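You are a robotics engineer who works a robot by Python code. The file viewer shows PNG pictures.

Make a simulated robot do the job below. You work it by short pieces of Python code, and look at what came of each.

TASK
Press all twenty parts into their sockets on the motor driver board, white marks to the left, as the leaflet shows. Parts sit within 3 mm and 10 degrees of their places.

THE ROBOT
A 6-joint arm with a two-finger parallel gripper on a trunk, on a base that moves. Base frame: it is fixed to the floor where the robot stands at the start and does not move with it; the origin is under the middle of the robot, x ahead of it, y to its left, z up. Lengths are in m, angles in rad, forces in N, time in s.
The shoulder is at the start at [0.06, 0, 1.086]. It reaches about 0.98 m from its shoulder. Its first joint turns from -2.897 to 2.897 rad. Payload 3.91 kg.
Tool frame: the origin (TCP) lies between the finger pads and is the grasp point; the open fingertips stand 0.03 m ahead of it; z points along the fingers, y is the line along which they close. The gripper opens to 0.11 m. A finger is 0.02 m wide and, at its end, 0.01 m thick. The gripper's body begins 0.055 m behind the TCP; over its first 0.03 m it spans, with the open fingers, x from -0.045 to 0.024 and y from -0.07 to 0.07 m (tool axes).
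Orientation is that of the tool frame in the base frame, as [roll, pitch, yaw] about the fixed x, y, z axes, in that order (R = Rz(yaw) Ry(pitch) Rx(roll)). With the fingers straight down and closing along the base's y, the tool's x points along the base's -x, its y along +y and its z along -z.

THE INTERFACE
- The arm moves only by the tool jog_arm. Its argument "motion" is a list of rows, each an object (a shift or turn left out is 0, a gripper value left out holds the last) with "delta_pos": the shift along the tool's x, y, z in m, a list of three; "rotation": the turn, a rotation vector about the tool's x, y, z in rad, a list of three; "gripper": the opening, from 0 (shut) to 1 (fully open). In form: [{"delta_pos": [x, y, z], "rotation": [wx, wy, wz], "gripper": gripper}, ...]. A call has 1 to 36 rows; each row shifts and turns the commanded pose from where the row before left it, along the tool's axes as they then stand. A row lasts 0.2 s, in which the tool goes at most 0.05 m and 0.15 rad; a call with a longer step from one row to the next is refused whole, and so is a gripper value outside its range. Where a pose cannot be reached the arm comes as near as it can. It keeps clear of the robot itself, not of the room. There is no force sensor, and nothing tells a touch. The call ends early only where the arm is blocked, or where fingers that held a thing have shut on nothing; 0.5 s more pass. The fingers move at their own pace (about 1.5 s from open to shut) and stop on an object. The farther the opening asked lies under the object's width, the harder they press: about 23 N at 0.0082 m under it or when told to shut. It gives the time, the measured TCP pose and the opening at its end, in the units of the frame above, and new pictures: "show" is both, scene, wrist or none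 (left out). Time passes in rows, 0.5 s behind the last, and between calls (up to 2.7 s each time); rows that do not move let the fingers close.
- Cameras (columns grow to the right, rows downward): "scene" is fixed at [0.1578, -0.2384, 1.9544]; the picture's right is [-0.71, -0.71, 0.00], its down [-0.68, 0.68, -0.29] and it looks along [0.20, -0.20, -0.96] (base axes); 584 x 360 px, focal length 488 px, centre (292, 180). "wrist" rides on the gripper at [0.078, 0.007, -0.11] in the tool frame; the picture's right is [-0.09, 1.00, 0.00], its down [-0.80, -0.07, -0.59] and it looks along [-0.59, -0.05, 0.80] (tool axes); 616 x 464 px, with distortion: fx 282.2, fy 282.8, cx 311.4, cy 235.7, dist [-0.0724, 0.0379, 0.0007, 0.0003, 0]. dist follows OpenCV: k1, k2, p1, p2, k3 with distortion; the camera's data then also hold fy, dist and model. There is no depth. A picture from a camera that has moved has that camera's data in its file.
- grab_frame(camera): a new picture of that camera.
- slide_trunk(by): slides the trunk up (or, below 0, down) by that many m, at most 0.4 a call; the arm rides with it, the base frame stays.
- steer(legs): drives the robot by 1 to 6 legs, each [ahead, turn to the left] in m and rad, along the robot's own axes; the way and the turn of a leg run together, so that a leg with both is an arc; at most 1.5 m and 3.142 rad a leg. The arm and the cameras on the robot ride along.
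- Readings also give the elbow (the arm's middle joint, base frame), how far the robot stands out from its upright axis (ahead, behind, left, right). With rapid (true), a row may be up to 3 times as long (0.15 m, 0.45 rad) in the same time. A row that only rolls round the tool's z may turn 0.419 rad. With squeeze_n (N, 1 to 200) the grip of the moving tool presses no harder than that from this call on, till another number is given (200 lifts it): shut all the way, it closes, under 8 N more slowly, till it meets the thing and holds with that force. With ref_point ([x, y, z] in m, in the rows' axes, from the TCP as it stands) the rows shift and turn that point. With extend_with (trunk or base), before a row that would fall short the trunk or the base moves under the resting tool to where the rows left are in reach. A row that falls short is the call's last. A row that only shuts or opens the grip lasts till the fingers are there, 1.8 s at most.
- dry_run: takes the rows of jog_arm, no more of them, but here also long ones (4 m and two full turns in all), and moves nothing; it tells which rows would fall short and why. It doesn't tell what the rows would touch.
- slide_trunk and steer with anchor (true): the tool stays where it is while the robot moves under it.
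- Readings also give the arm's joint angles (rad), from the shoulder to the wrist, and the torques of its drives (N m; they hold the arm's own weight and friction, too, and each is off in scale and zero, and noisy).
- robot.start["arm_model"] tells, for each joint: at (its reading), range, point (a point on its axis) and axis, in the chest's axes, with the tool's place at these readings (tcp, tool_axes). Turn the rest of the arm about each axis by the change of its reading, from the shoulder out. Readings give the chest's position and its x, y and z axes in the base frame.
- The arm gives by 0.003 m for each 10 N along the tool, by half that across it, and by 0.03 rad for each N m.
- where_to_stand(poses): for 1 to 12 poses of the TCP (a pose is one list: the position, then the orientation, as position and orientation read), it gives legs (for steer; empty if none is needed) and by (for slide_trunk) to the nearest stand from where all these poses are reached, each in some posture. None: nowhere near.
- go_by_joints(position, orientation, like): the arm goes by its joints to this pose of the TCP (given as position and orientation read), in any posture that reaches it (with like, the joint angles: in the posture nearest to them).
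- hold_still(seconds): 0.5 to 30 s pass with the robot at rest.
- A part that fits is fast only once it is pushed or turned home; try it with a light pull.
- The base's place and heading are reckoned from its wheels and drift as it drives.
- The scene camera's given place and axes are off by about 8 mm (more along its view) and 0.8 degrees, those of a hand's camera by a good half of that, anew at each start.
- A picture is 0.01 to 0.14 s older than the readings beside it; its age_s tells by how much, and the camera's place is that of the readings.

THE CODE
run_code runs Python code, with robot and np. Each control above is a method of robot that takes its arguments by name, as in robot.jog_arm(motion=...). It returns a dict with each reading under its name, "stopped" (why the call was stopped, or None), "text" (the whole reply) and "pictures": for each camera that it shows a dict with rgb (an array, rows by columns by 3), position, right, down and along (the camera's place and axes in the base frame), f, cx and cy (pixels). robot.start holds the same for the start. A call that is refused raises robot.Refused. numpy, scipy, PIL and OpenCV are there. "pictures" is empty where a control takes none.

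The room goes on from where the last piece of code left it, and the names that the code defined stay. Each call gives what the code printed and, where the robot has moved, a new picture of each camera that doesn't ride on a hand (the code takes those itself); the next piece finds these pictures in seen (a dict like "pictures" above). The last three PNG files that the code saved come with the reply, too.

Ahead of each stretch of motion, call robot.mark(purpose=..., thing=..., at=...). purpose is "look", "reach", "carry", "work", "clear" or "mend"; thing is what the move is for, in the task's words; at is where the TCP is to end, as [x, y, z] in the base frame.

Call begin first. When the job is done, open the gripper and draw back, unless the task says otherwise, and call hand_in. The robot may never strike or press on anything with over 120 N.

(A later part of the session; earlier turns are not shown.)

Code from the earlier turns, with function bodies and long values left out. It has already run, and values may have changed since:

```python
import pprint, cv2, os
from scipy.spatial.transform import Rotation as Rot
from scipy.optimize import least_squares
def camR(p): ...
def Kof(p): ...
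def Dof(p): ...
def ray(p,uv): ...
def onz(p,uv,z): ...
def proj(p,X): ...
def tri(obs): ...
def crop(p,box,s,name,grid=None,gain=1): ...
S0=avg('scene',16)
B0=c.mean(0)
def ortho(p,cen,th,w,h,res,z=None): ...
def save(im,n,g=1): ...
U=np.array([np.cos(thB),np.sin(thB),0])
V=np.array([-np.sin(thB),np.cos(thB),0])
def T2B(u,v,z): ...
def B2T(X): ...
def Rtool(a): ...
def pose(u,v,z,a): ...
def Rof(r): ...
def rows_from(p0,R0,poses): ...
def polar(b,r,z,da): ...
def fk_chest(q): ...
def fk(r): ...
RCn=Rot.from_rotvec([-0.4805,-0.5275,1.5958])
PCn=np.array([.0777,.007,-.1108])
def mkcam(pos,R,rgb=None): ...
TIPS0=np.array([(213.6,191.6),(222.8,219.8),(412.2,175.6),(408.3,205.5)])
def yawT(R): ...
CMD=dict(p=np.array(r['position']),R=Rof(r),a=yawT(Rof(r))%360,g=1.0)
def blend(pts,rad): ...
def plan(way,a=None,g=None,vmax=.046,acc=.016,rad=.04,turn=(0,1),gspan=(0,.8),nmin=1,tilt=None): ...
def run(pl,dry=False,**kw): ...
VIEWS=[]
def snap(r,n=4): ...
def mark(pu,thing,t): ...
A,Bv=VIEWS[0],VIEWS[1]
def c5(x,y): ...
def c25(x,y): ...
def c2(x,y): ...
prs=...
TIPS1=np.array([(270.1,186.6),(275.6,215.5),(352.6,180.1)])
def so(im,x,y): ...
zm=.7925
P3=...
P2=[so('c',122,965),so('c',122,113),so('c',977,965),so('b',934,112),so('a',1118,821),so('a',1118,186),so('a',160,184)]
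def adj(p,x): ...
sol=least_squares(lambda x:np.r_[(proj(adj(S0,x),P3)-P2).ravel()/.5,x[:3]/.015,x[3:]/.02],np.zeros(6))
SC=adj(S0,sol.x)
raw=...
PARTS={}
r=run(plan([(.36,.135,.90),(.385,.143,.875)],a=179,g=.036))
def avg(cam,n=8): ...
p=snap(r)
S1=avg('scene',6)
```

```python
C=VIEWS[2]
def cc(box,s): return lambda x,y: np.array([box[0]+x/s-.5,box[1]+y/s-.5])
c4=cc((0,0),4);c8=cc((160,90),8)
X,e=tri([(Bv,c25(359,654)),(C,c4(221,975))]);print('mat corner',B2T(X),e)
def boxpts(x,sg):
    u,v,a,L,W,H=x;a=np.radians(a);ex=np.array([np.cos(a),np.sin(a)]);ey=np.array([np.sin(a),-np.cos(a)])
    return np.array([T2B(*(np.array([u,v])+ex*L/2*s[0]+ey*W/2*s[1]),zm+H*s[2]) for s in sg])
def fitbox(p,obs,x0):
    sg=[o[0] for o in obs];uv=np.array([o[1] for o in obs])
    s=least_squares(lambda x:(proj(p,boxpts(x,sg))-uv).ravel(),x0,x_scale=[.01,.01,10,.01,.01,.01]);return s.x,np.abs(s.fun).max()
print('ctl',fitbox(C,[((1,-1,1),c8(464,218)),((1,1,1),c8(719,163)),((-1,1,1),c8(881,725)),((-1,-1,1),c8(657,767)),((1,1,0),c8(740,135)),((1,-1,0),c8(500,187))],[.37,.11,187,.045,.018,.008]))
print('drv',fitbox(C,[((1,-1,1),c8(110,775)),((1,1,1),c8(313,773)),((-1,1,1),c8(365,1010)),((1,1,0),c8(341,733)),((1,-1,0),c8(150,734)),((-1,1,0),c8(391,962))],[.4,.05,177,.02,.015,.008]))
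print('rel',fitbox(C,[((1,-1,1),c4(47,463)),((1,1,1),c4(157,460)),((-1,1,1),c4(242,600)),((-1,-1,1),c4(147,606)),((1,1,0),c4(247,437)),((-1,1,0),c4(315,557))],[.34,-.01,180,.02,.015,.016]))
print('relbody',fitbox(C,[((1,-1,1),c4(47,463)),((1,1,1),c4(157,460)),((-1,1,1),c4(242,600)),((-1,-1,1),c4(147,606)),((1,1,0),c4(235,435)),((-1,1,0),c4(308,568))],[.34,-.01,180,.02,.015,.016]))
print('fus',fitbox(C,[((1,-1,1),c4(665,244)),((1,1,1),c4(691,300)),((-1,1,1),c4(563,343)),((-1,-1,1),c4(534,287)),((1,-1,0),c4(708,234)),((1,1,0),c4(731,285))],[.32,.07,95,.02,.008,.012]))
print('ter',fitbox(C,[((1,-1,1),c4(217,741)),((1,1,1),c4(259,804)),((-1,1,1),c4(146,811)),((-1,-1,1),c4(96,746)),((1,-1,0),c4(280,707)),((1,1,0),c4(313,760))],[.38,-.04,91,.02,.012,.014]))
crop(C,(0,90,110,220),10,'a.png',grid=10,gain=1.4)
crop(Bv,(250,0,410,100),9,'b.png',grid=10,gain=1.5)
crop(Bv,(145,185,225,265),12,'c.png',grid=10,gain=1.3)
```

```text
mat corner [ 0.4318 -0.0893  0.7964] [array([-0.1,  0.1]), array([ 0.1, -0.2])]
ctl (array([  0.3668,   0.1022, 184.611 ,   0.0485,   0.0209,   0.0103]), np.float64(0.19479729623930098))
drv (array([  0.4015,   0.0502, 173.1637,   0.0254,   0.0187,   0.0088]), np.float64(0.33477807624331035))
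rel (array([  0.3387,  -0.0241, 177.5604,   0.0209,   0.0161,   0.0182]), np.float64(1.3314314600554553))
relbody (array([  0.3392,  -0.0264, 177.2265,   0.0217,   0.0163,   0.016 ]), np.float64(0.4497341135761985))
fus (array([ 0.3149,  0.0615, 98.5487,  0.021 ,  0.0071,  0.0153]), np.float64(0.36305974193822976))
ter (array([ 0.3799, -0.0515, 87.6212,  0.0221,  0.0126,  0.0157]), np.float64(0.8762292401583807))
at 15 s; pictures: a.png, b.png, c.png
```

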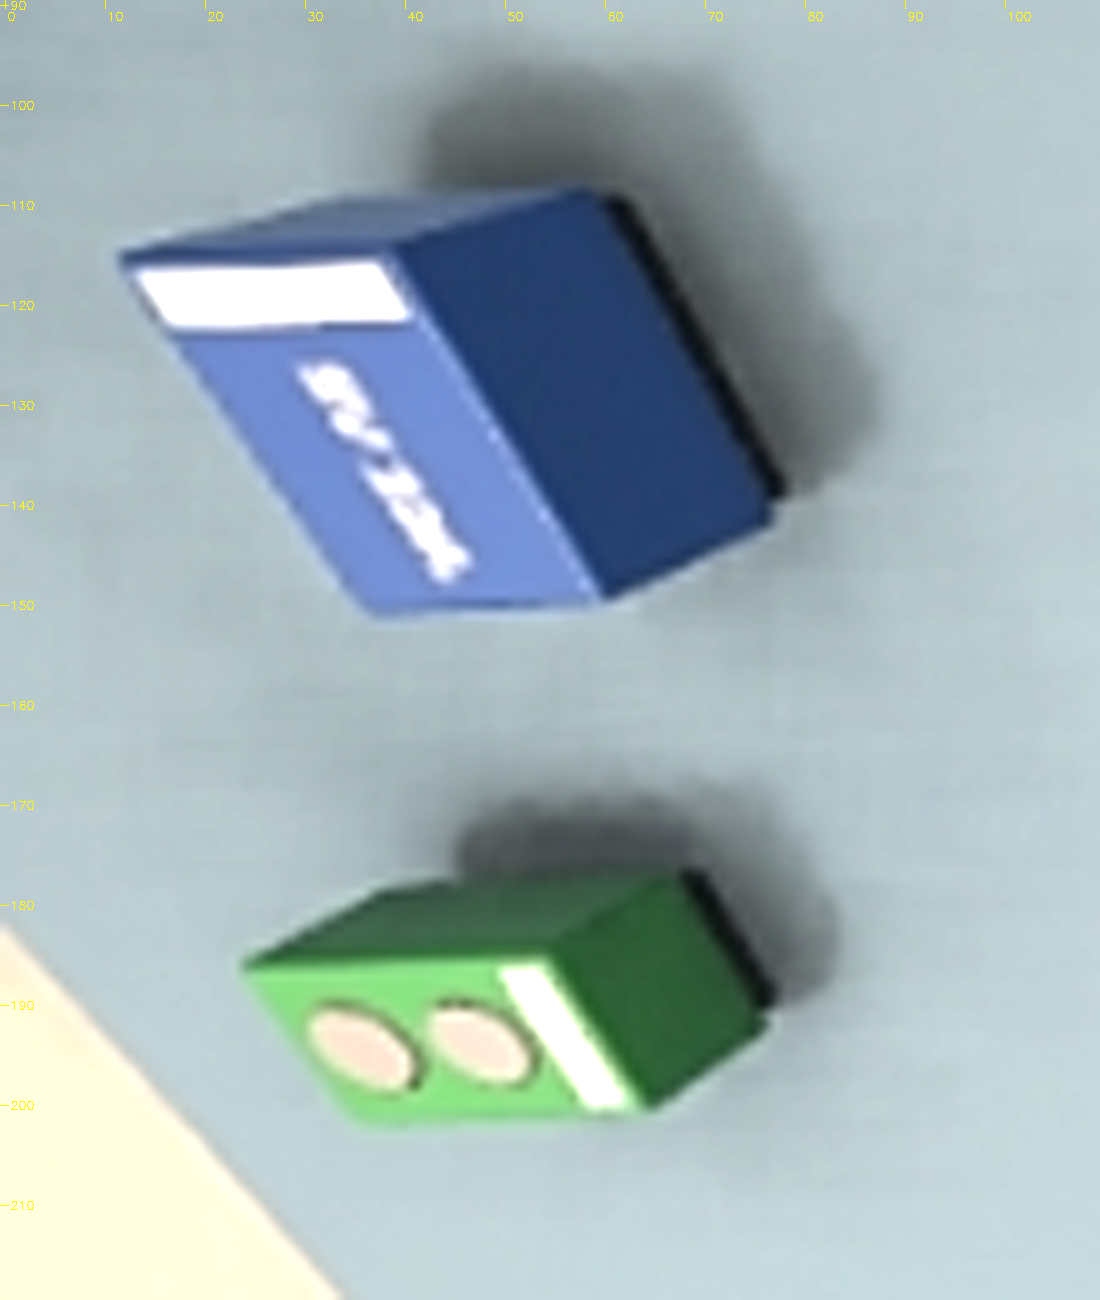

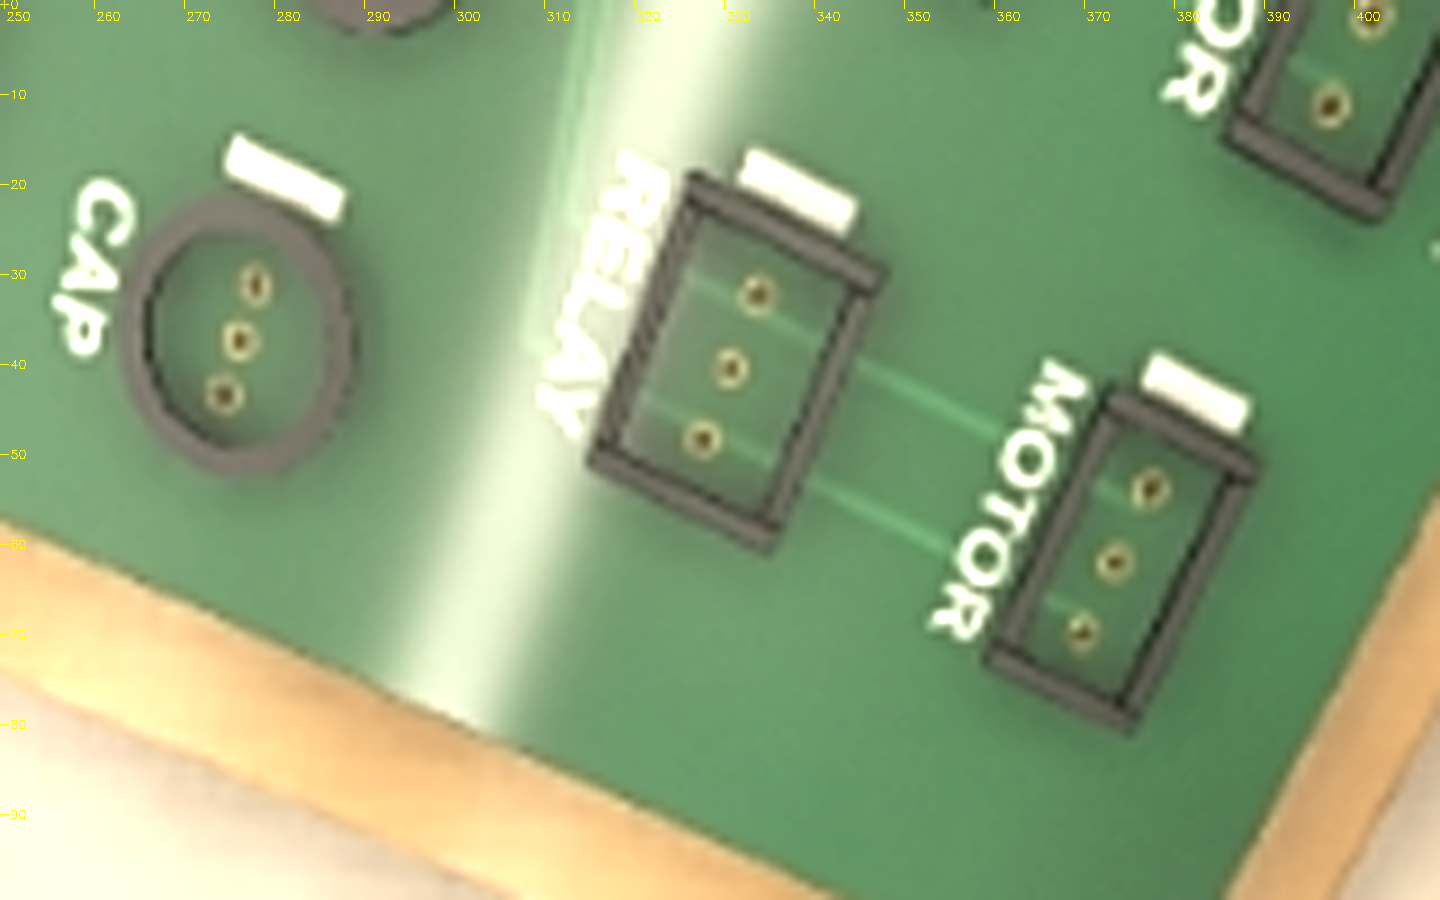

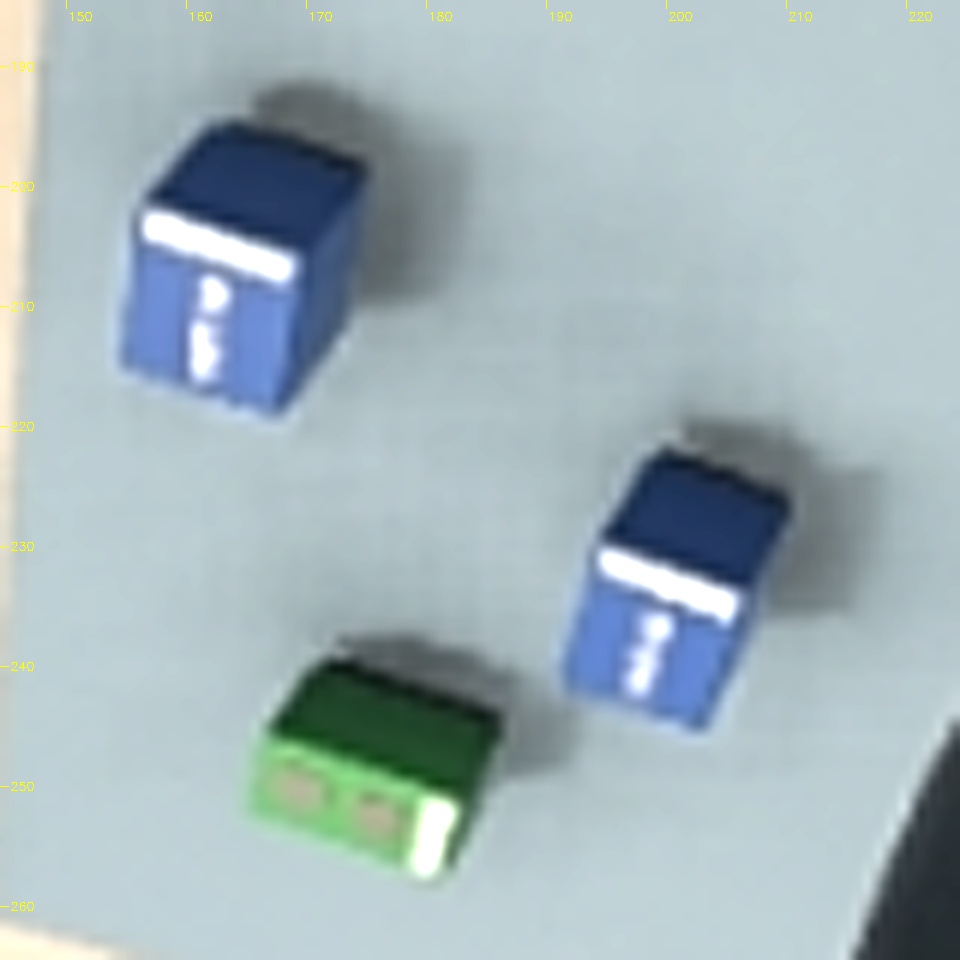

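```python
c10=cc((0,90),10);c9=cc((250,0),9);c12=cc((145,185),12)
OBS={} # name -> list of (view, uv, sigma)
def add(n,*l):
    for o in l: OBS.setdefault(n,[]).append((o[0],np.array(o[1],float),o[2] if len(o)>2 else .35))
for k,(a,b) in prs.items():
    pre='M_' if k.startswith('mat') else 'P_' if k[:3] in('cap','rel','mot','pcb') else 'F_'
    add(pre+k,(0,a),(1,b))
OBS['P_cap2'][1]=(1,c9(240,341),.2);OBS['P_rel5'][1]=(1,c9(731,368),.2);OBS['P_mot5'][1]=(1,c9(1115,562),.2)
add('M_matFR',(1,c25(359,654)),(2,c4(221,975)))
add('P_mk_cap2',(0,c5(401,704)),(1,c9(285,180)));add('P_mk_rel5',(0,c5(556,816)),(1,c9(798,192)));add('P_mk_mot5',(0,c5(643,938)),(1,c9(1196,393)))
add('F_s1',(1,c12(296,787)),(2,c10(361,1051)));add('F_s2',(1,c12(375,815)),(2,c10(478,1046)));add('F_tm',(1,c12(433,837)),(2,c10(564,1036)))
add('F_rm',(1,c12(668,585)),(2,c10(273,295)));add('F_rc1',(1,c12(702,731)),(2,c10(602,603)));add('F_rc2',(1,c12(561,688)),(2,c10(367,619)))
add('F_rm',(0,c2(130,400),.7))
FING=[((.0095,-.05505,.03),TIPS0[0]),((-.0095,-.05505,.03),TIPS0[1]),((.0095,.05505,.03),TIPS0[2]),((-.0095,.05505,.03),TIPS0[3]),
((.0095,-.02235,.03),TIPS1[0]),((.0095,.02235,.03),TIPS1[2]),((.0095,-.0178,.03),(278.1,186.0)),((.0095,.0178,.03),(344.4,180.7))]
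def toolpose(p):
    Rc=Rot.from_matrix(camR(p));R=Rc*RCn.inv();return np.array(p['position'])-R.apply(PCn),R
HE=np.zeros(6)
def hecam(he): return PCn+he[3:],Rot.from_rotvec(he[:3])*RCn
def truecam(p,he=None,d=np.zeros(6)):
    he=HE if he is None else he
    t,R=toolpose(p);R=Rot.from_rotvec(d[:3])*R;t=t+d[3:];pc,Rc=hecam(he)
    return mkcam(t+R.apply(pc),R*Rc,p['rgb'])
def BA():
    names=list(OBS);vs=sorted({o[0] for n in names for o in OBS[n]})
    X0=np.array([tri([(VIEWS[o[0]],o[1]) for o in OBS[n]])[0] for n in names])
    per={v:[(i,o[1],o[2]) for i,n in enumerate(names) for o in OBS[n] if o[0]==v] for v in vs}
    per={v:(np.array([o[0] for o in l]),np.array([o[1] for o in l]),np.array([o[2] for o in l])) for v,l in per.items()}
    iM=[i for i,n in enumerate(names) if n[0]=='M'];iP=[i for i,n in enumerate(names) if n[0]=='P']
    F3=np.array([f[0] for f in FING]);F2=np.array([f[1] for f in FING])
    def res(x):
        he=x[:6];zM,zP=x[6:8];fo=x[8:13];D=x[13:13+6*len(vs)].reshape(-1,6);X=x[13+6*len(vs):].reshape(-1,3)
        o=[he[:3]/.006,he[3:]/.004,fo/[.0005,.0005,.0007,.0005,.0005],(D/np.array([.001]*3+[.0005]*3)).ravel(),(X[iM,2]-zM)/.0002,(X[iP,2]-zP)/.0002]
        for j,v in enumerate(vs):
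            i,uv,sg=per[v];o.append(((proj(truecam(VIEWS[v],he,D[j]),X[i])-uv)/sg[:,None]).ravel())
        G=F3+fo[:3]+np.sign(F3)*[fo[3],fo[4],0]
        o.append((proj(mkcam(*hecam(he)),G)-F2).ravel()/.3)
        return np.concatenate(o)
    s=least_squares(res,np.r_[np.zeros(6),.793,.818,np.zeros(5+6*len(vs)),X0.ravel()],x_scale=.001)
    sd=np.sqrt(np.diag(np.linalg.inv(s.jac.T@s.jac)))
    print('cost',2*s.cost,len(s.fun)-len(s.x));print('he',s.x[:6]*1e3,sd[:6]*1e3);print('z',s.x[6:8],sd[6:8]);print('fing',s.x[8:13]*1e3)
    D=s.x[13:13+6*len(vs)].reshape(-1,6);print(D*1e3)
    return s.x[:6],s.x[6],s.x[7],dict(zip(vs,D)),dict(zip(names,s.x[13+6*len(vs):].reshape(-1,3)))
HE,zm,zp,DV,PTS=BA()
Ct=truecam(C,d=DV[2])
print('ctl',fitbox(Ct,[((1,-1,1),c8(464,218)),((1,1,1),c8(719,163)),((-1,1,1),c8(881,725)),((-1,-1,1),c8(657,767)),((1,1,0),c8(740,135)),((1,-1,0),c8(500,187))],[.37,.11,187,.045,.018,.008]))
for v in VIEWS[1:]: print(B2T(toolpose(v)[0])-B2T(v['r']['cmd']['p']),(toolpose(v)[1]*v['r']['cmd']['R'].inv()).as_rotvec())
```

```text
cost 26.06541518355678 48
he [-0.6066 -6.488   0.6578  1.6156 -0.7317 -1.1461] [2.3149 2.7399 1.4856 0.6873 0.6558 0.8462]
z [0.7982 0.8229] [0.0014 0.0013]
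fing [-0.209  -0.2031  0.0352  0.0749  0.575 ]
[[-0.5998 -0.3255  0.2454  0.4266 -0.2812  0.1507]
 [ 0.5034  0.0513  0.0651 -0.3678  0.4729 -0.1834]
 [-0.0478  0.0523  0.1533 -0.0587 -0.1917  0.0326]]
ctl (array([  0.3652,   0.1027, 184.4828,   0.0476,   0.0205,   0.01  ]), np.float64(0.25278267986544734))
[-0.0002  0.0006  0.0013] [ 0.001  -0.0002  0.0066]
[-0.0015  0.0022  0.0017] [-0.0031 -0.0009  0.0049]
at 15 s; pictures: none, as the robot has not moved
```

```python
t=(.3645,.1022,zm+.03+.006)
mark('reach','controller (purple part)',t)
r=run(plan([(.3645,.1022,.862),t],a=184.3,rad=.02,vmax=.02,acc=.008),show='wrist')
q=r['pictures']['wrist']
p=snap(r)
for k in (q,p): print((B2T(toolpose(k)[0])-B2T(CMD['p']))*1e3,(toolpose(k)[1]*CMD['R'].inv()).as_rotvec()*1e3)
crop(p,(0,0,616,300),2.5,'a.png',grid=50)
crop(p,(240,120,390,260),8,'b.png',grid=10,gain=1.3)
print(r['joint angles'],r['joint torques'])
```

```text
t 16.0 n 6 stop None cmd [0.3645 0.1022 0.8342] 184.3 err mm [ 0.2  1.7 12.4] mrad [-5.5  6.3 -5.2] open 0.0351
[-1.4717  1.7342 12.3094] [-7.5399  5.1183 -5.6441]
[-1.4717  1.7342 12.3094] [-7.5399  5.1183 -5.6441]
[0.284, 0.967, 0.0, 1.381, -0.012, 0.794, 0.853] [1.25, -11.0, 0.39, 0.69, -0.33, -0.44, -0.14]
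at 16 s; pictures: scene, a.png, b.png
```

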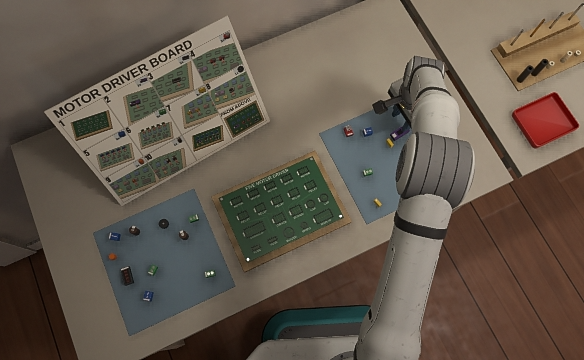

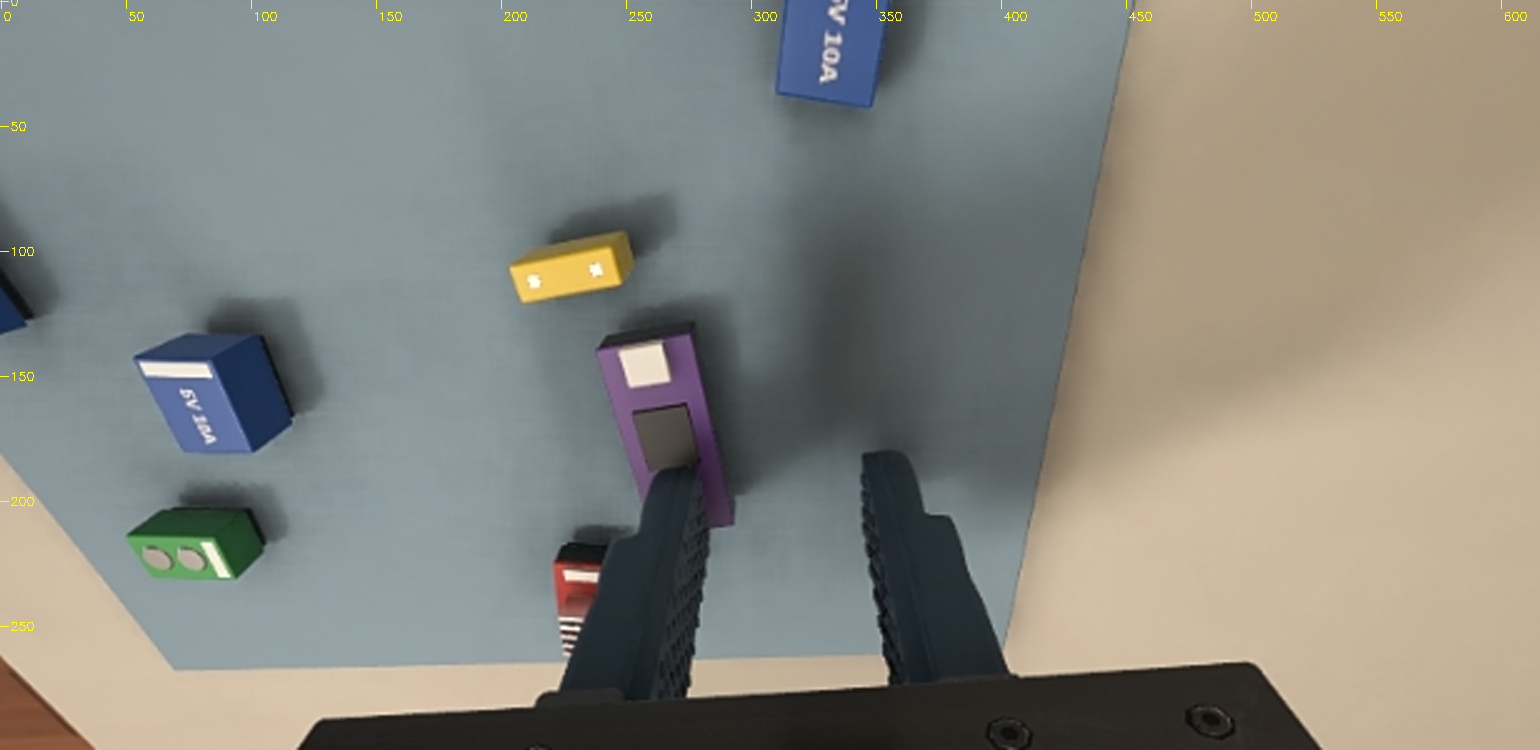

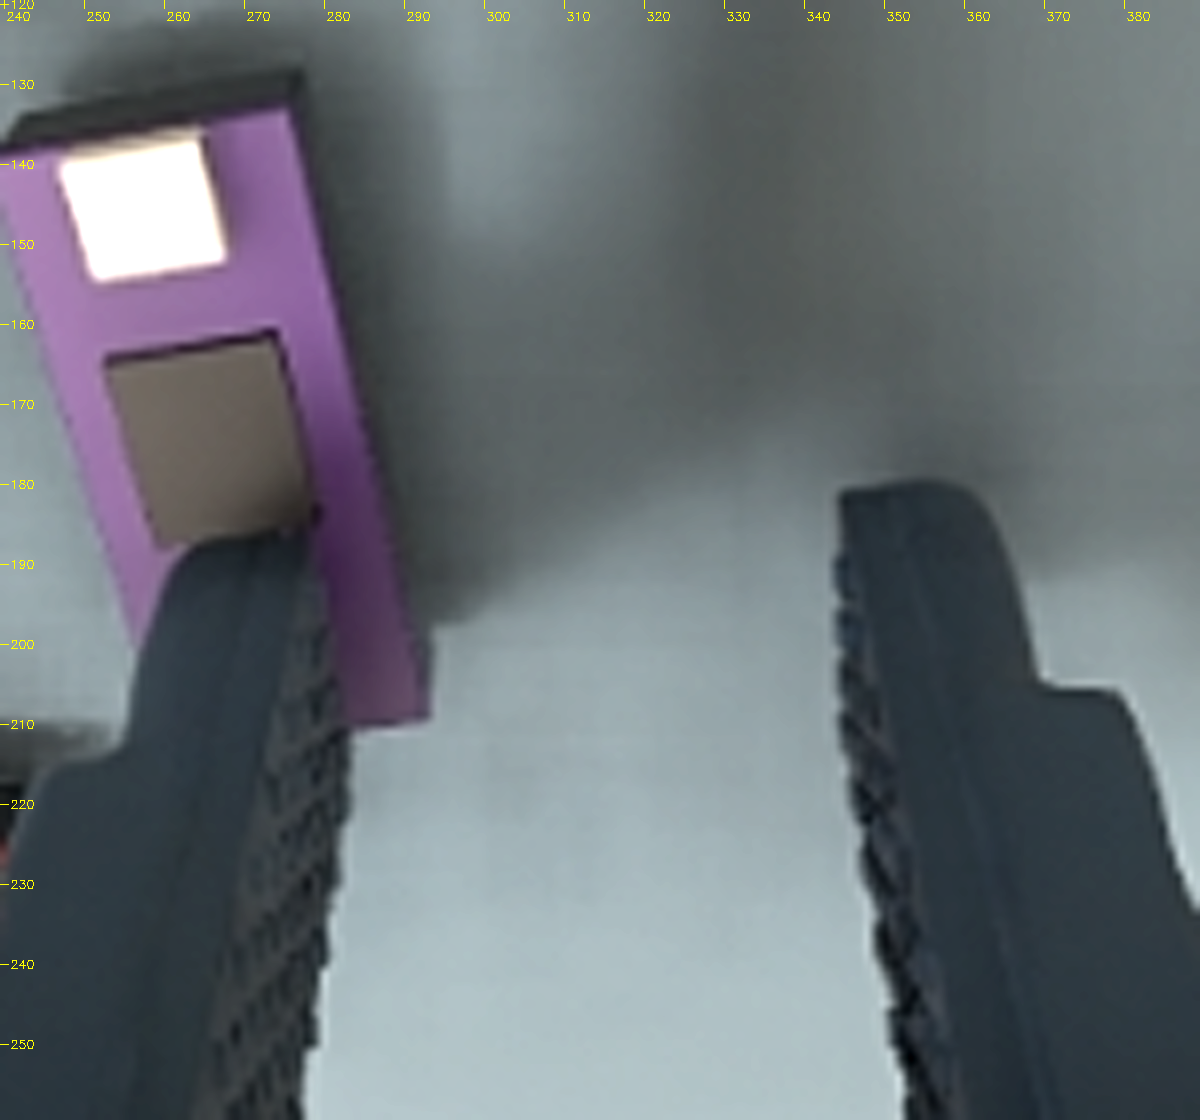

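```python
D3=VIEWS[3];d8=cc((240,120),8)
def blob(p,uv,rad=5,dark=False):
    g=p['rgb'].astype(float).min(2);x,y=np.round(uv).astype(int);w=g[y-rad:y+rad+1,x-rad:x+rad+1]
    lo=np.median(np.r_[w[0],w[-1],w[:,0],w[:,-1]]);hi=w.max();m=np.clip((w-lo)/(hi-lo)-.25,0,.5);yy,xx=np.mgrid[-rad:rad+1,-rad:rad+1]
    return np.array([x+(m*xx).sum()/m.sum(),y+(m*yy).sum()/m.sum()])
add('F_f1',(2,blob(C,c4(572,307)),.2),(3,blob(D3,c25(534,281)),.2));add('F_f2',(2,blob(C,c4(650,280)),.2),(3,blob(D3,c25(596,270)),.2))
add('M_matFR',(3,c25(174,670),.5));add('M_matBR',(2,c4(1403,860),.7),(3,c25(1001,654),.7))
add('F_s1',(3,c25(157,557),.5));add('F_s2',(3,c25(190,559),.5));add('F_rm',(3,c25(176,369.5),.5))
HE,zm,zp,DV,PTS=BA()
Dt=truecam(D3,d=DV[3]);Ct=truecam(C,d=DV[2])
print(B2T(onz(Ct,[c8(464,218),c8(719,163),c8(881,725),c8(657,767)],zm+.014)))
k=B2T(onz(Dt,[c25(596,350),d8(289,109),d8(427,717)],zm+.014));print(k,(k[0]+k[2])/2,np.degrees(np.arctan2(*(k[1]-k[2])[1::-1])))
p=avg('wrist',2);crop(p,(0,0,616,300),2.5,'a.png',grid=50)
```

```text
cost 39.267369960154966 60
he [ 1.4107 -6.0088  1.7242  1.5559 -0.3887 -1.174 ] [2.0861 2.5616 1.4193 0.6626 0.6289 0.8442]
z [0.7995 0.8237] [0.0012 0.0013]
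fing [-0.1947 -0.2491  0.035   0.0723  0.5791]
[[-0.5708 -0.405   0.2044  0.4584 -0.3182  0.0843]
 [ 0.4585  0.3169 -0.0436 -0.5564  0.546   0.0245]
 [ 0.1492  0.7591 -0.1725 -0.5689  0.2419  0.5557]
 [-0.0997 -0.8125  0.388   0.6669 -0.4697 -0.6645]]
[[0.341  0.0914 0.8135]
 [0.3394 0.1114 0.8135]
 [0.3855 0.1149 0.8135]
 [0.3874 0.0949 0.8135]]
[[0.3296 0.0667 0.8135]
 [0.3268 0.0864 0.8135]
 [0.3721 0.0925 0.8135]] [0.3508 0.0796 0.8135] -172.28200403945684
at 16 s; pictures: a.png
```

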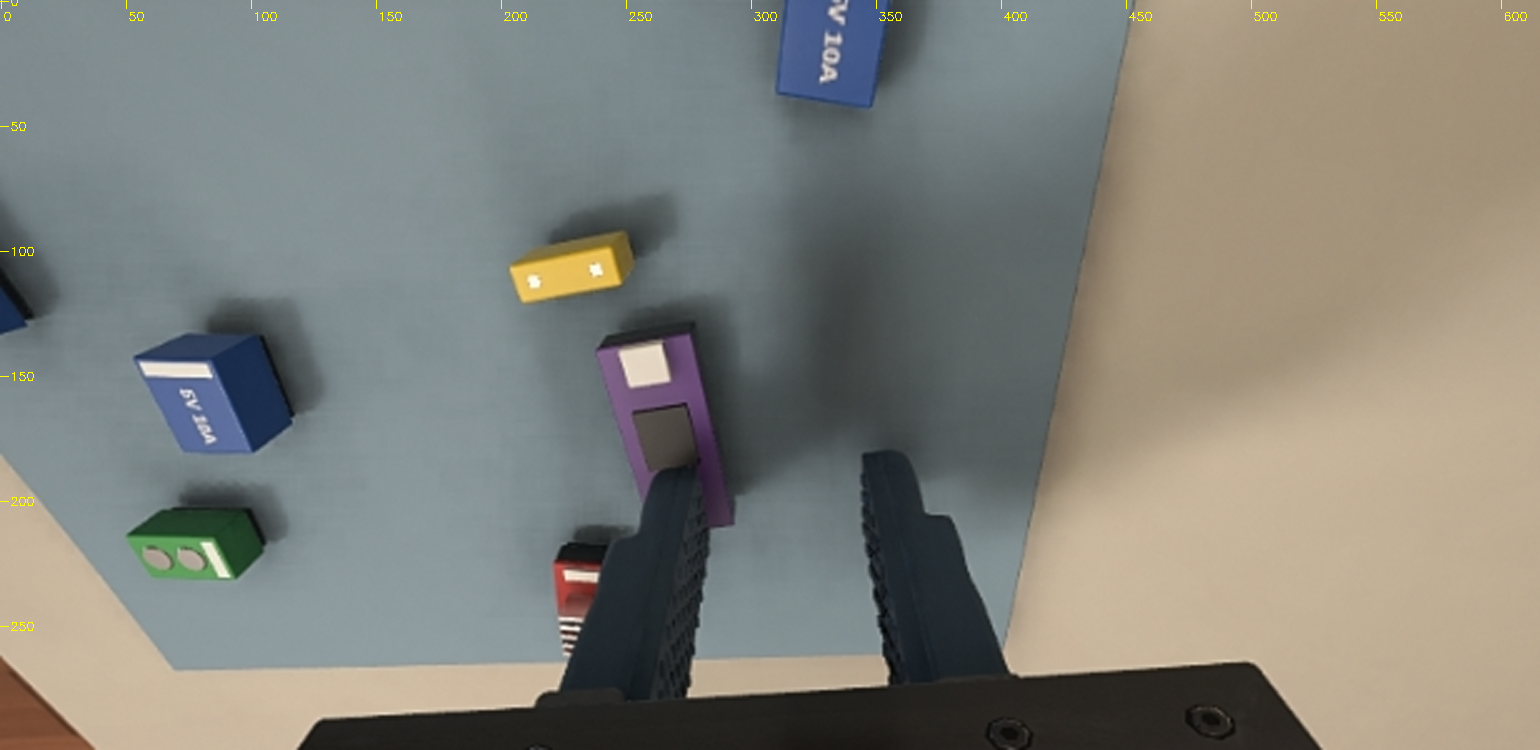

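```python
def snap(r,n=3):
    p=avg('wrist',n);p['r']=r;p['i']=len(VIEWS);VIEWS.append(p)
    print(' view',p['i'],'cam-err',np.round((B2T(toolpose(p)[0])-B2T(CMD['p']))*1e3,1),np.round((toolpose(p)[1]*CMD['R'].inv()).as_rotvec()*1e3,1),'tq',r['joint torques'])
    return p
t=(.3515,.0785,.854)
mark('mend','controller (purple part)',t)
r=run(plan([(.3645,.1022,.856),t],a=187.6,rad=.006,vmax=.02,acc=.008,turn=(.4,1)))
p=snap(r)
crop(p,(0,0,616,300),2.5,'a.png',grid=50)
crop(p,(240,100,390,240),8,'b.png',grid=10,gain=1.3)
```

```text
t 17.4 n 5 stop None cmd [0.3515 0.0785 0.854 ] 187.6 err mm [ 0.5 -0.   1.8] mrad [-5.2 -0.5  0.2] open 0.0353
 view 4 cam-err [1.1 0.2 2. ] [-5.7 -2.3 -0.2] tq [0.61, -24.52, 0.22, -6.52, -0.11, 0.06, 0.0]
at 17 s; pictures: scene, a.png, b.png
```

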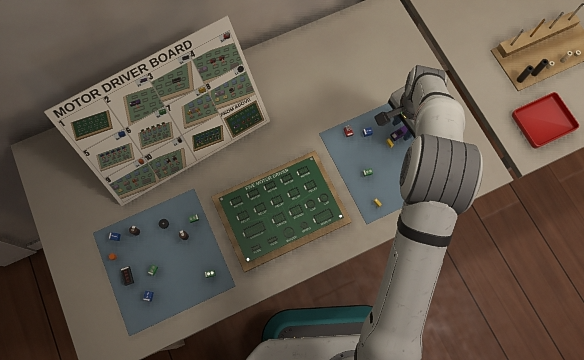

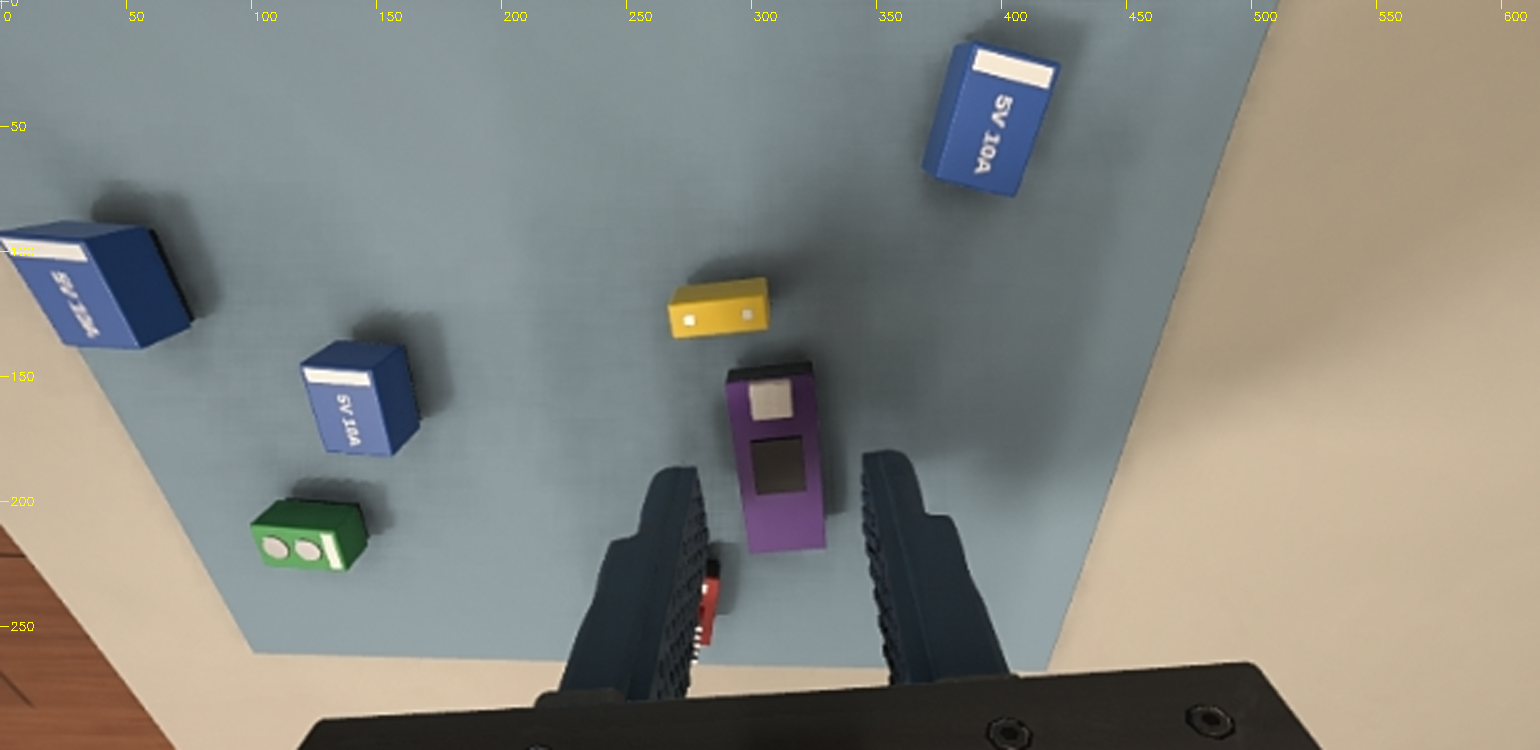

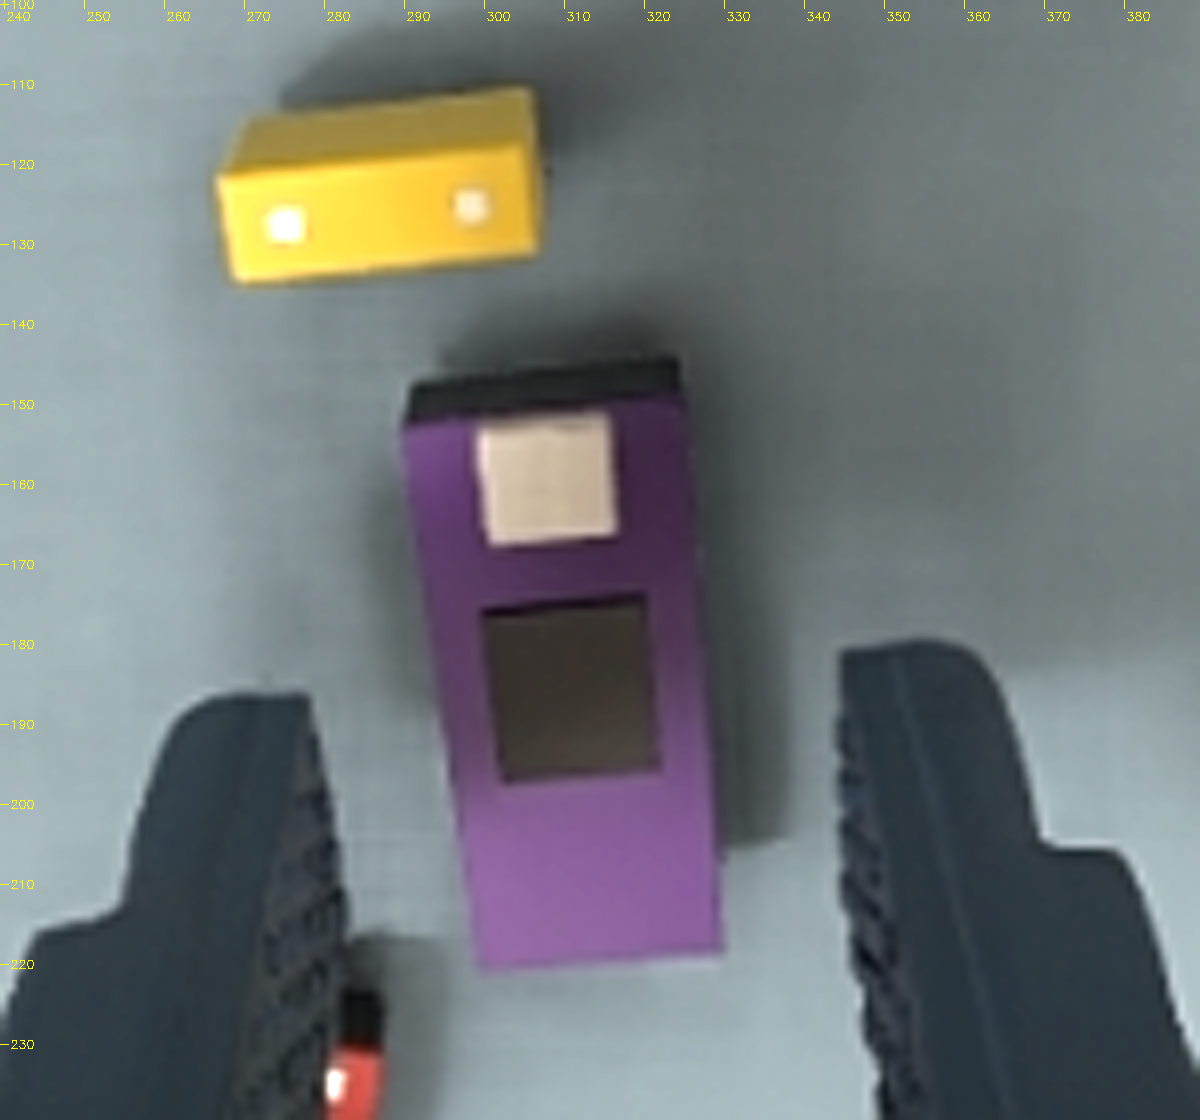

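```python
E4=VIEWS[4];e8=cc((240,100),8)
add('F_f1',(4,e8(286,225),.2));add('F_f2',(4,e8(471,205),.2));add('M_matFR',(4,c25(254,653),.5));add('M_matBR',(4,c25(1046,671),.5))
add('F_s1',(4,c25(275,547),.5));add('F_s2',(4,c25(308,550),.5));add('F_rm',(4,c25(337.5,376.5),.5))
add('F_c1',(3,d8(289,109)),(4,e8(686,396)));add('F_c2',(3,d8(427,717)),(4,e8(724,954)));add('F_c3',(3,d8(91,283)),(4,e8(490,547)));add('F_c4',(3,d8(227,262)),(4,e8(618,535)));add('F_c5',(3,d8(277,338)),(4,e8(648,604)))
add('F_ra',(3,c25(872,107),.5),(4,c25(1016,196),.5))
add('F_rcm',(1,c12(220,246)),(4,c25(46,249.5),.5),(0,c2(84,333),.7))
HE,zm,zp,DV,PTS=BA()
for k in PTS:
    if k[0]=='F': print(k,B2T(PTS[k]),round((PTS[k][2]-zm)*1e3,1))
Et=truecam(E4,d=DV[4])
k=B2T(onz(Et,[e8(401,425),e8(686,396),e8(724,954),e8(477,972)],zm+.014));print(k,k.mean(0),np.degrees(np.arctan2(*(k[1]-k[2]+k[0]-k[3])[1::-1]))%360,np.linalg.norm(k-np.roll(k,1,0),axis=1))
```

```text
cost 67.62221176988635 83
he [ 1.9358 -6.4603  1.8987  1.6669 -0.1757 -1.1446] [1.8811 2.4207 1.3607 0.6411 0.603  0.8427]
z [0.7996 0.8236] [0.0012 0.0013]
fing [-0.1567 -0.1316  0.0421  0.0756  0.584 ]
[[-0.4149 -0.4479  0.228   0.3912 -0.3112  0.0225]
 [ 0.2962  0.4758 -0.2598 -0.6465  0.5608  0.1566]
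 [ 0.1566  0.8344 -0.2534 -0.9231 -0.1073  0.5686]
 [-0.3963 -1.297   0.2539  0.2615 -0.8009 -0.41  ]
 [ 0.3219  0.4114  0.431   0.9169  0.6586 -0.3378]]
F_screwFR [ 0.1189 -0.0538  0.8252] 25.6
F_screwBR [0.1168 0.1036 0.8245] 24.9
F_woodFR [ 0.1397 -0.0739  0.8099] 10.4
F_woodBR [0.1373 0.1248 0.8083] 8.7
F_s1 [ 0.3769 -0.053   0.8169] 17.3
F_s2 [ 0.3773 -0.0442  0.8172] 17.7
F_tm [ 0.3772 -0.0374  0.8174] 17.8
F_rm [ 0.3289 -0.0187  0.8201] 20.5
F_rc1 [ 0.3477 -0.0119  0.82  ] 20.4
F_rc2 [ 0.3471 -0.0267  0.8205] 20.9
F_f1 [0.315  0.0584 0.8187] 19.1
F_f2 [0.3133 0.0704 0.8186] 19.0
F_c1 [0.3286 0.0857 0.8091] 9.6
F_c2 [0.3745 0.0921 0.8113] 11.7
F_c3 [0.3385 0.072  0.8138] 14.2
F_c4 [0.3373 0.0812 0.8137] 14.1
F_c5 [0.3433 0.0838 0.8123] 12.7
F_ra [0.2887 0.1203 0.8197] 20.2
F_rcm [ 0.3055 -0.0665  0.8206] 21.0
[[0.33   0.0655 0.8136]
 [0.327  0.0854 0.8136]
 [0.3734 0.0918 0.8136]
 [0.3761 0.0717 0.8136]] [0.3516 0.0786 0.8136] 187.77511093102538 [0.0465 0.0201 0.0468 0.0203]
at 17 s; pictures: none, as the robot has not moved
```

```python
def grip(g,**kw):
    return run(([(CMD['p'],CMD['R'],g/.11)],CMD['a']),**kw)
t=(.3515,.0785,.835)
mark('reach','controller (purple part)',t)
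r=run(plan([t],vmax=.012,acc=.008))
p=snap(r);crop(p,(240,130,390,270),8,'a.png',grid=10,gain=1.3)
if r['position'][2]-CMD['p'][2]<.004:
    r=grip(0)
    p=snap(r);crop(p,(240,130,390,270),8,'b.png',grid=10,gain=1.3)
    print(r['text'])
```

```text
t 18.3 n 3 stop None cmd [0.3515 0.0785 0.835 ] 187.6 err mm [0.4 1.3 2.7] mrad [-2.8  1.2  0.2] open 0.0353
 view 5 cam-err [-0.4  1.9  2.6] [-3.8 -2.6 -2.1] tq [0.59, -25.8, 0.56, -5.93, -0.1, -0.05, 0.02]
t 19.1 n 1 stop None cmd [0.3515 0.0785 0.835 ] 187.6 err mm [0.6 1.6 2.4] mrad [-2.8  1.2  0.2] open 0.0195
 view 6 cam-err [-0.3  2.1  2.2] [-3.6 -2.5 -2.2] tq [0.62, -24.93, 0.47, -6.14, -0.08, 0.0, 0.0]
time: 19.1
position: [0.3241, -0.769, 0.8374]
orientation: [-3.141, 0.003, 1.36]
opening: 0.0195
joint angles: [0.295, 0.925, 0.0, 1.504, -0.003, 0.709, 0.777]
joint torques: [0.62, -24.93, 0.47, -6.14, -0.08, 0.0, 0.0]
elbow: [0.1809, -0.5449, 1.2959]
joints allow a turn about the tool's z of: [2.094, -3.665]
trunk travel left (down, up): [-0.511, 0.099]
robot x, y, heading: [-0.0482, -0.2121, -0.713]
stands out: [0.707, 0.26, 0.263, 0.263]
chest position: [-0.048, -0.2119, 1.0864]
chest axes: [[0.756, -0.6545, -0.0003], [0.6545, 0.756, 0.0], [0.0002, -0.0002, 1.0]]
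at 19 s; pictures: scene, a.png, b.png
```

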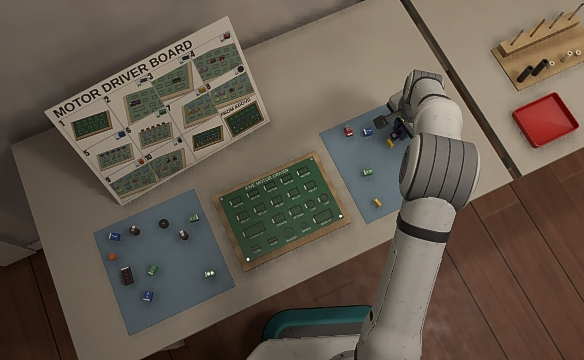

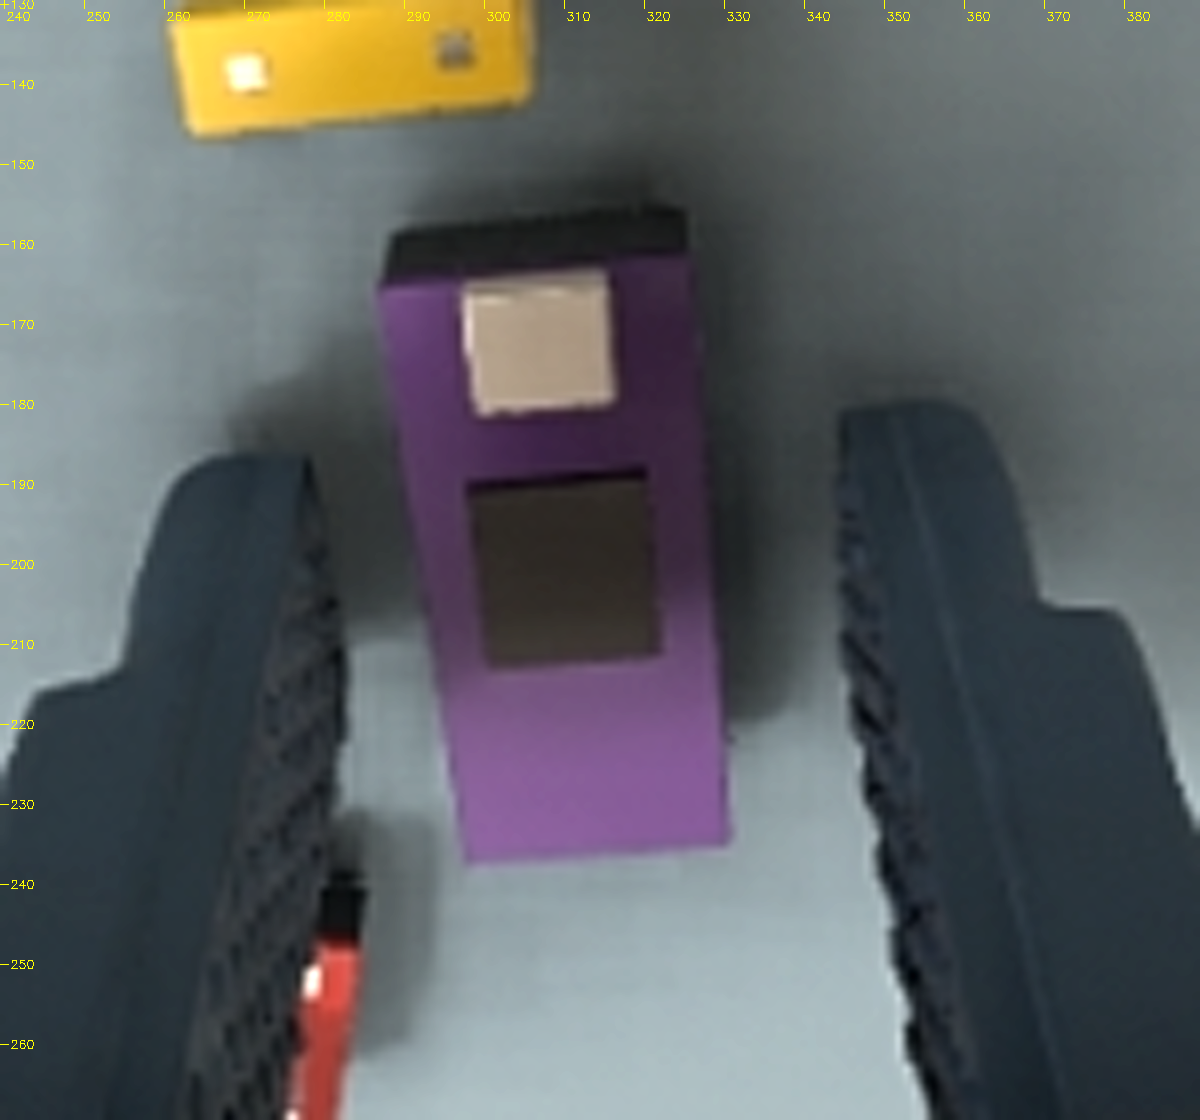

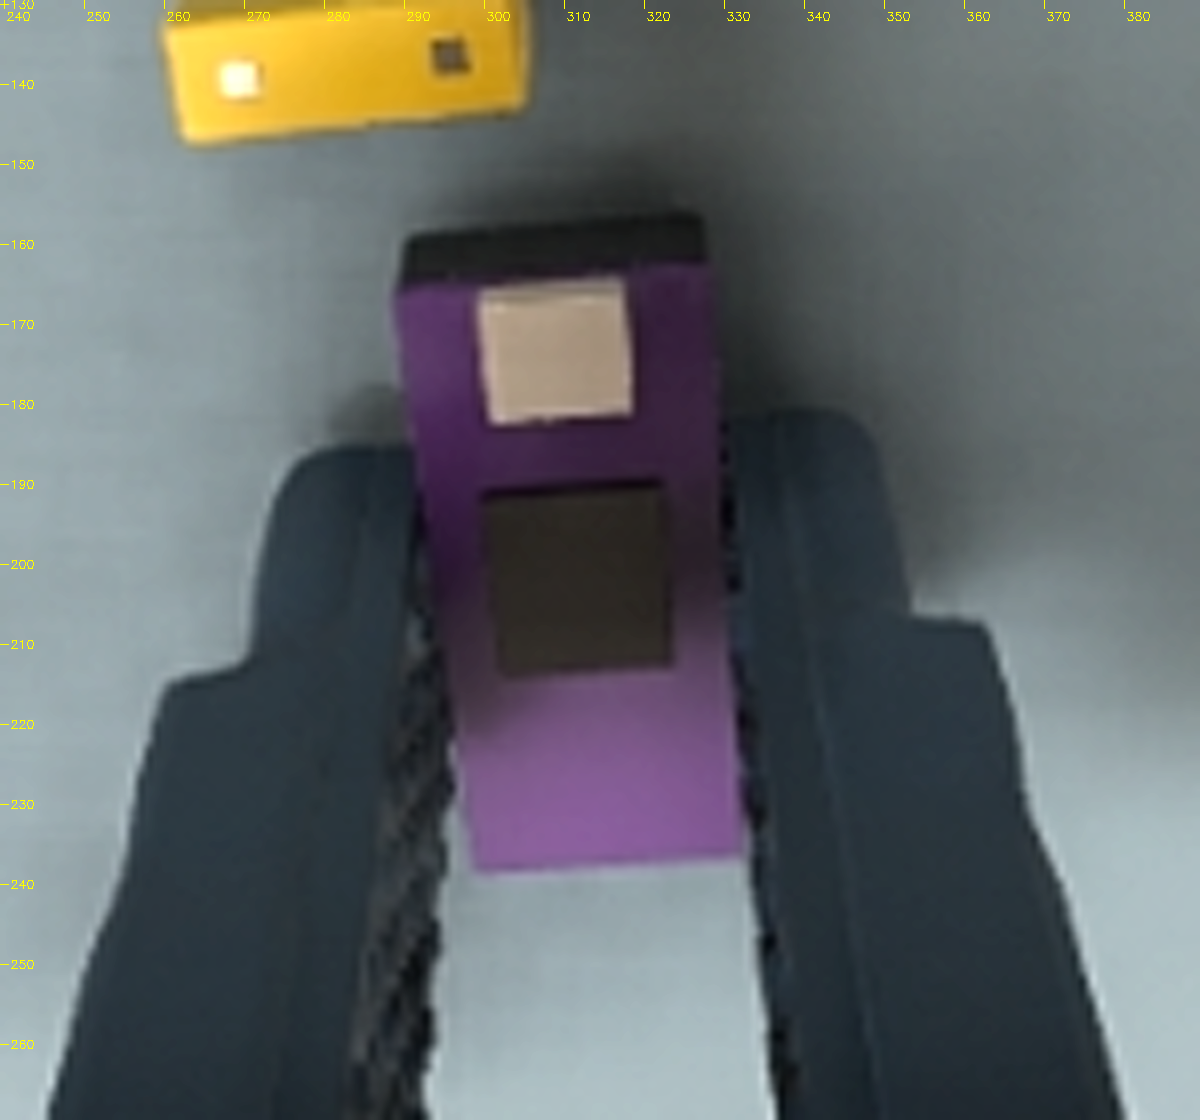

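```python
At=truecam(A,d=DV[0])
sk={'fus1':(989,110),'fus2':(807,223),'buz':(637,329),'knb':(488,424),'dsp':(317,536),'ctl':(1012,347),'drv1':(758,494),'drv2':(599,587),'cap1':(471,659),'cap2':(360,724),
'rel1':(1132,510),'rel2':(961,600),'rel3':(800,685),'rel4':(651,764),'rel5':(511,839),'mot1':(1197,667),'mot2':(1034,746),'mot3':(880,821),'mot4':(735,892),'mot5':(601,958)}
SK={k:B2T(onz(At,c5(*v),zp)[0])[:2] for k,v in sk.items()}
for k in SK: print(k,SK[k])
t=(SK['ctl'][0],SK['ctl'][1]-.001,zp+.036+.016)
mark('carry','controller (purple part)',t)
r=run(plan([(.3515,.0785,.925),(.0,.012,.925)],a=181.1,rad=.045,turn=(.2,1)))
p=snap(r);crop(p,(0,0,616,300),2.5,'a.png',grid=50)
r=run(plan([(t[0]+.012,t[1],.905),t],rad=.02,vmax=.03,acc=.012))
p=snap(r);crop(p,(0,0,616,300),2.5,'b.png',grid=50)
```

```text
fus1 [-0.0918 -0.0396]
fus2 [-0.0499 -0.0391]
buz [-0.0077 -0.0387]
knb [ 0.0322 -0.0382]
dsp [ 0.0824 -0.0374]
ctl [-0.0782  0.0003]
drv1 [-0.014   0.0015]
drv2 [0.03   0.0022]
cap1 [0.0676 0.002 ]
cap2 [0.1026 0.0022]
rel1 [-0.0888  0.0422]
rel2 [-0.045  0.043]
rel3 [-0.0009  0.0436]
rel4 [0.0428 0.044 ]
rel5 [0.0869 0.0444]
mot1 [-0.0894  0.0821]
mot2 [-0.0457  0.0827]
mot3 [-0.0019  0.0832]
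mot4 [0.0421 0.0836]
mot5 [0.0856 0.084 ]
t 22.3 n 13 stop None cmd [0.    0.012 0.925] 181.1 err mm [1.6 1.1 1. ] mrad [-4.9  4.4  4.6] open 0.0194
PICTURES DIFFER 32.84
 view 7 cam-err [-0.1  1.1  0.3] [-3.7  1.7  3. ] tq [0.13, -16.41, 0.33, -5.07, -0.09, 0.05, 0.05]
t 23.9 n 6 stop None cmd [-0.0782 -0.0007  0.8756] 181.1 err mm [ 0.8  0.2 -0. ] mrad [ 3.  -3.7  3.7] open 0.0194
 view 8 cam-err [1.5 1.4 0.1] [ 0.7 -3.3  3.3] tq [0.96, -17.51, 0.27, -3.25, 0.02, -0.08, -0.07]
at 24 s; pictures: scene, a.png, b.png
```

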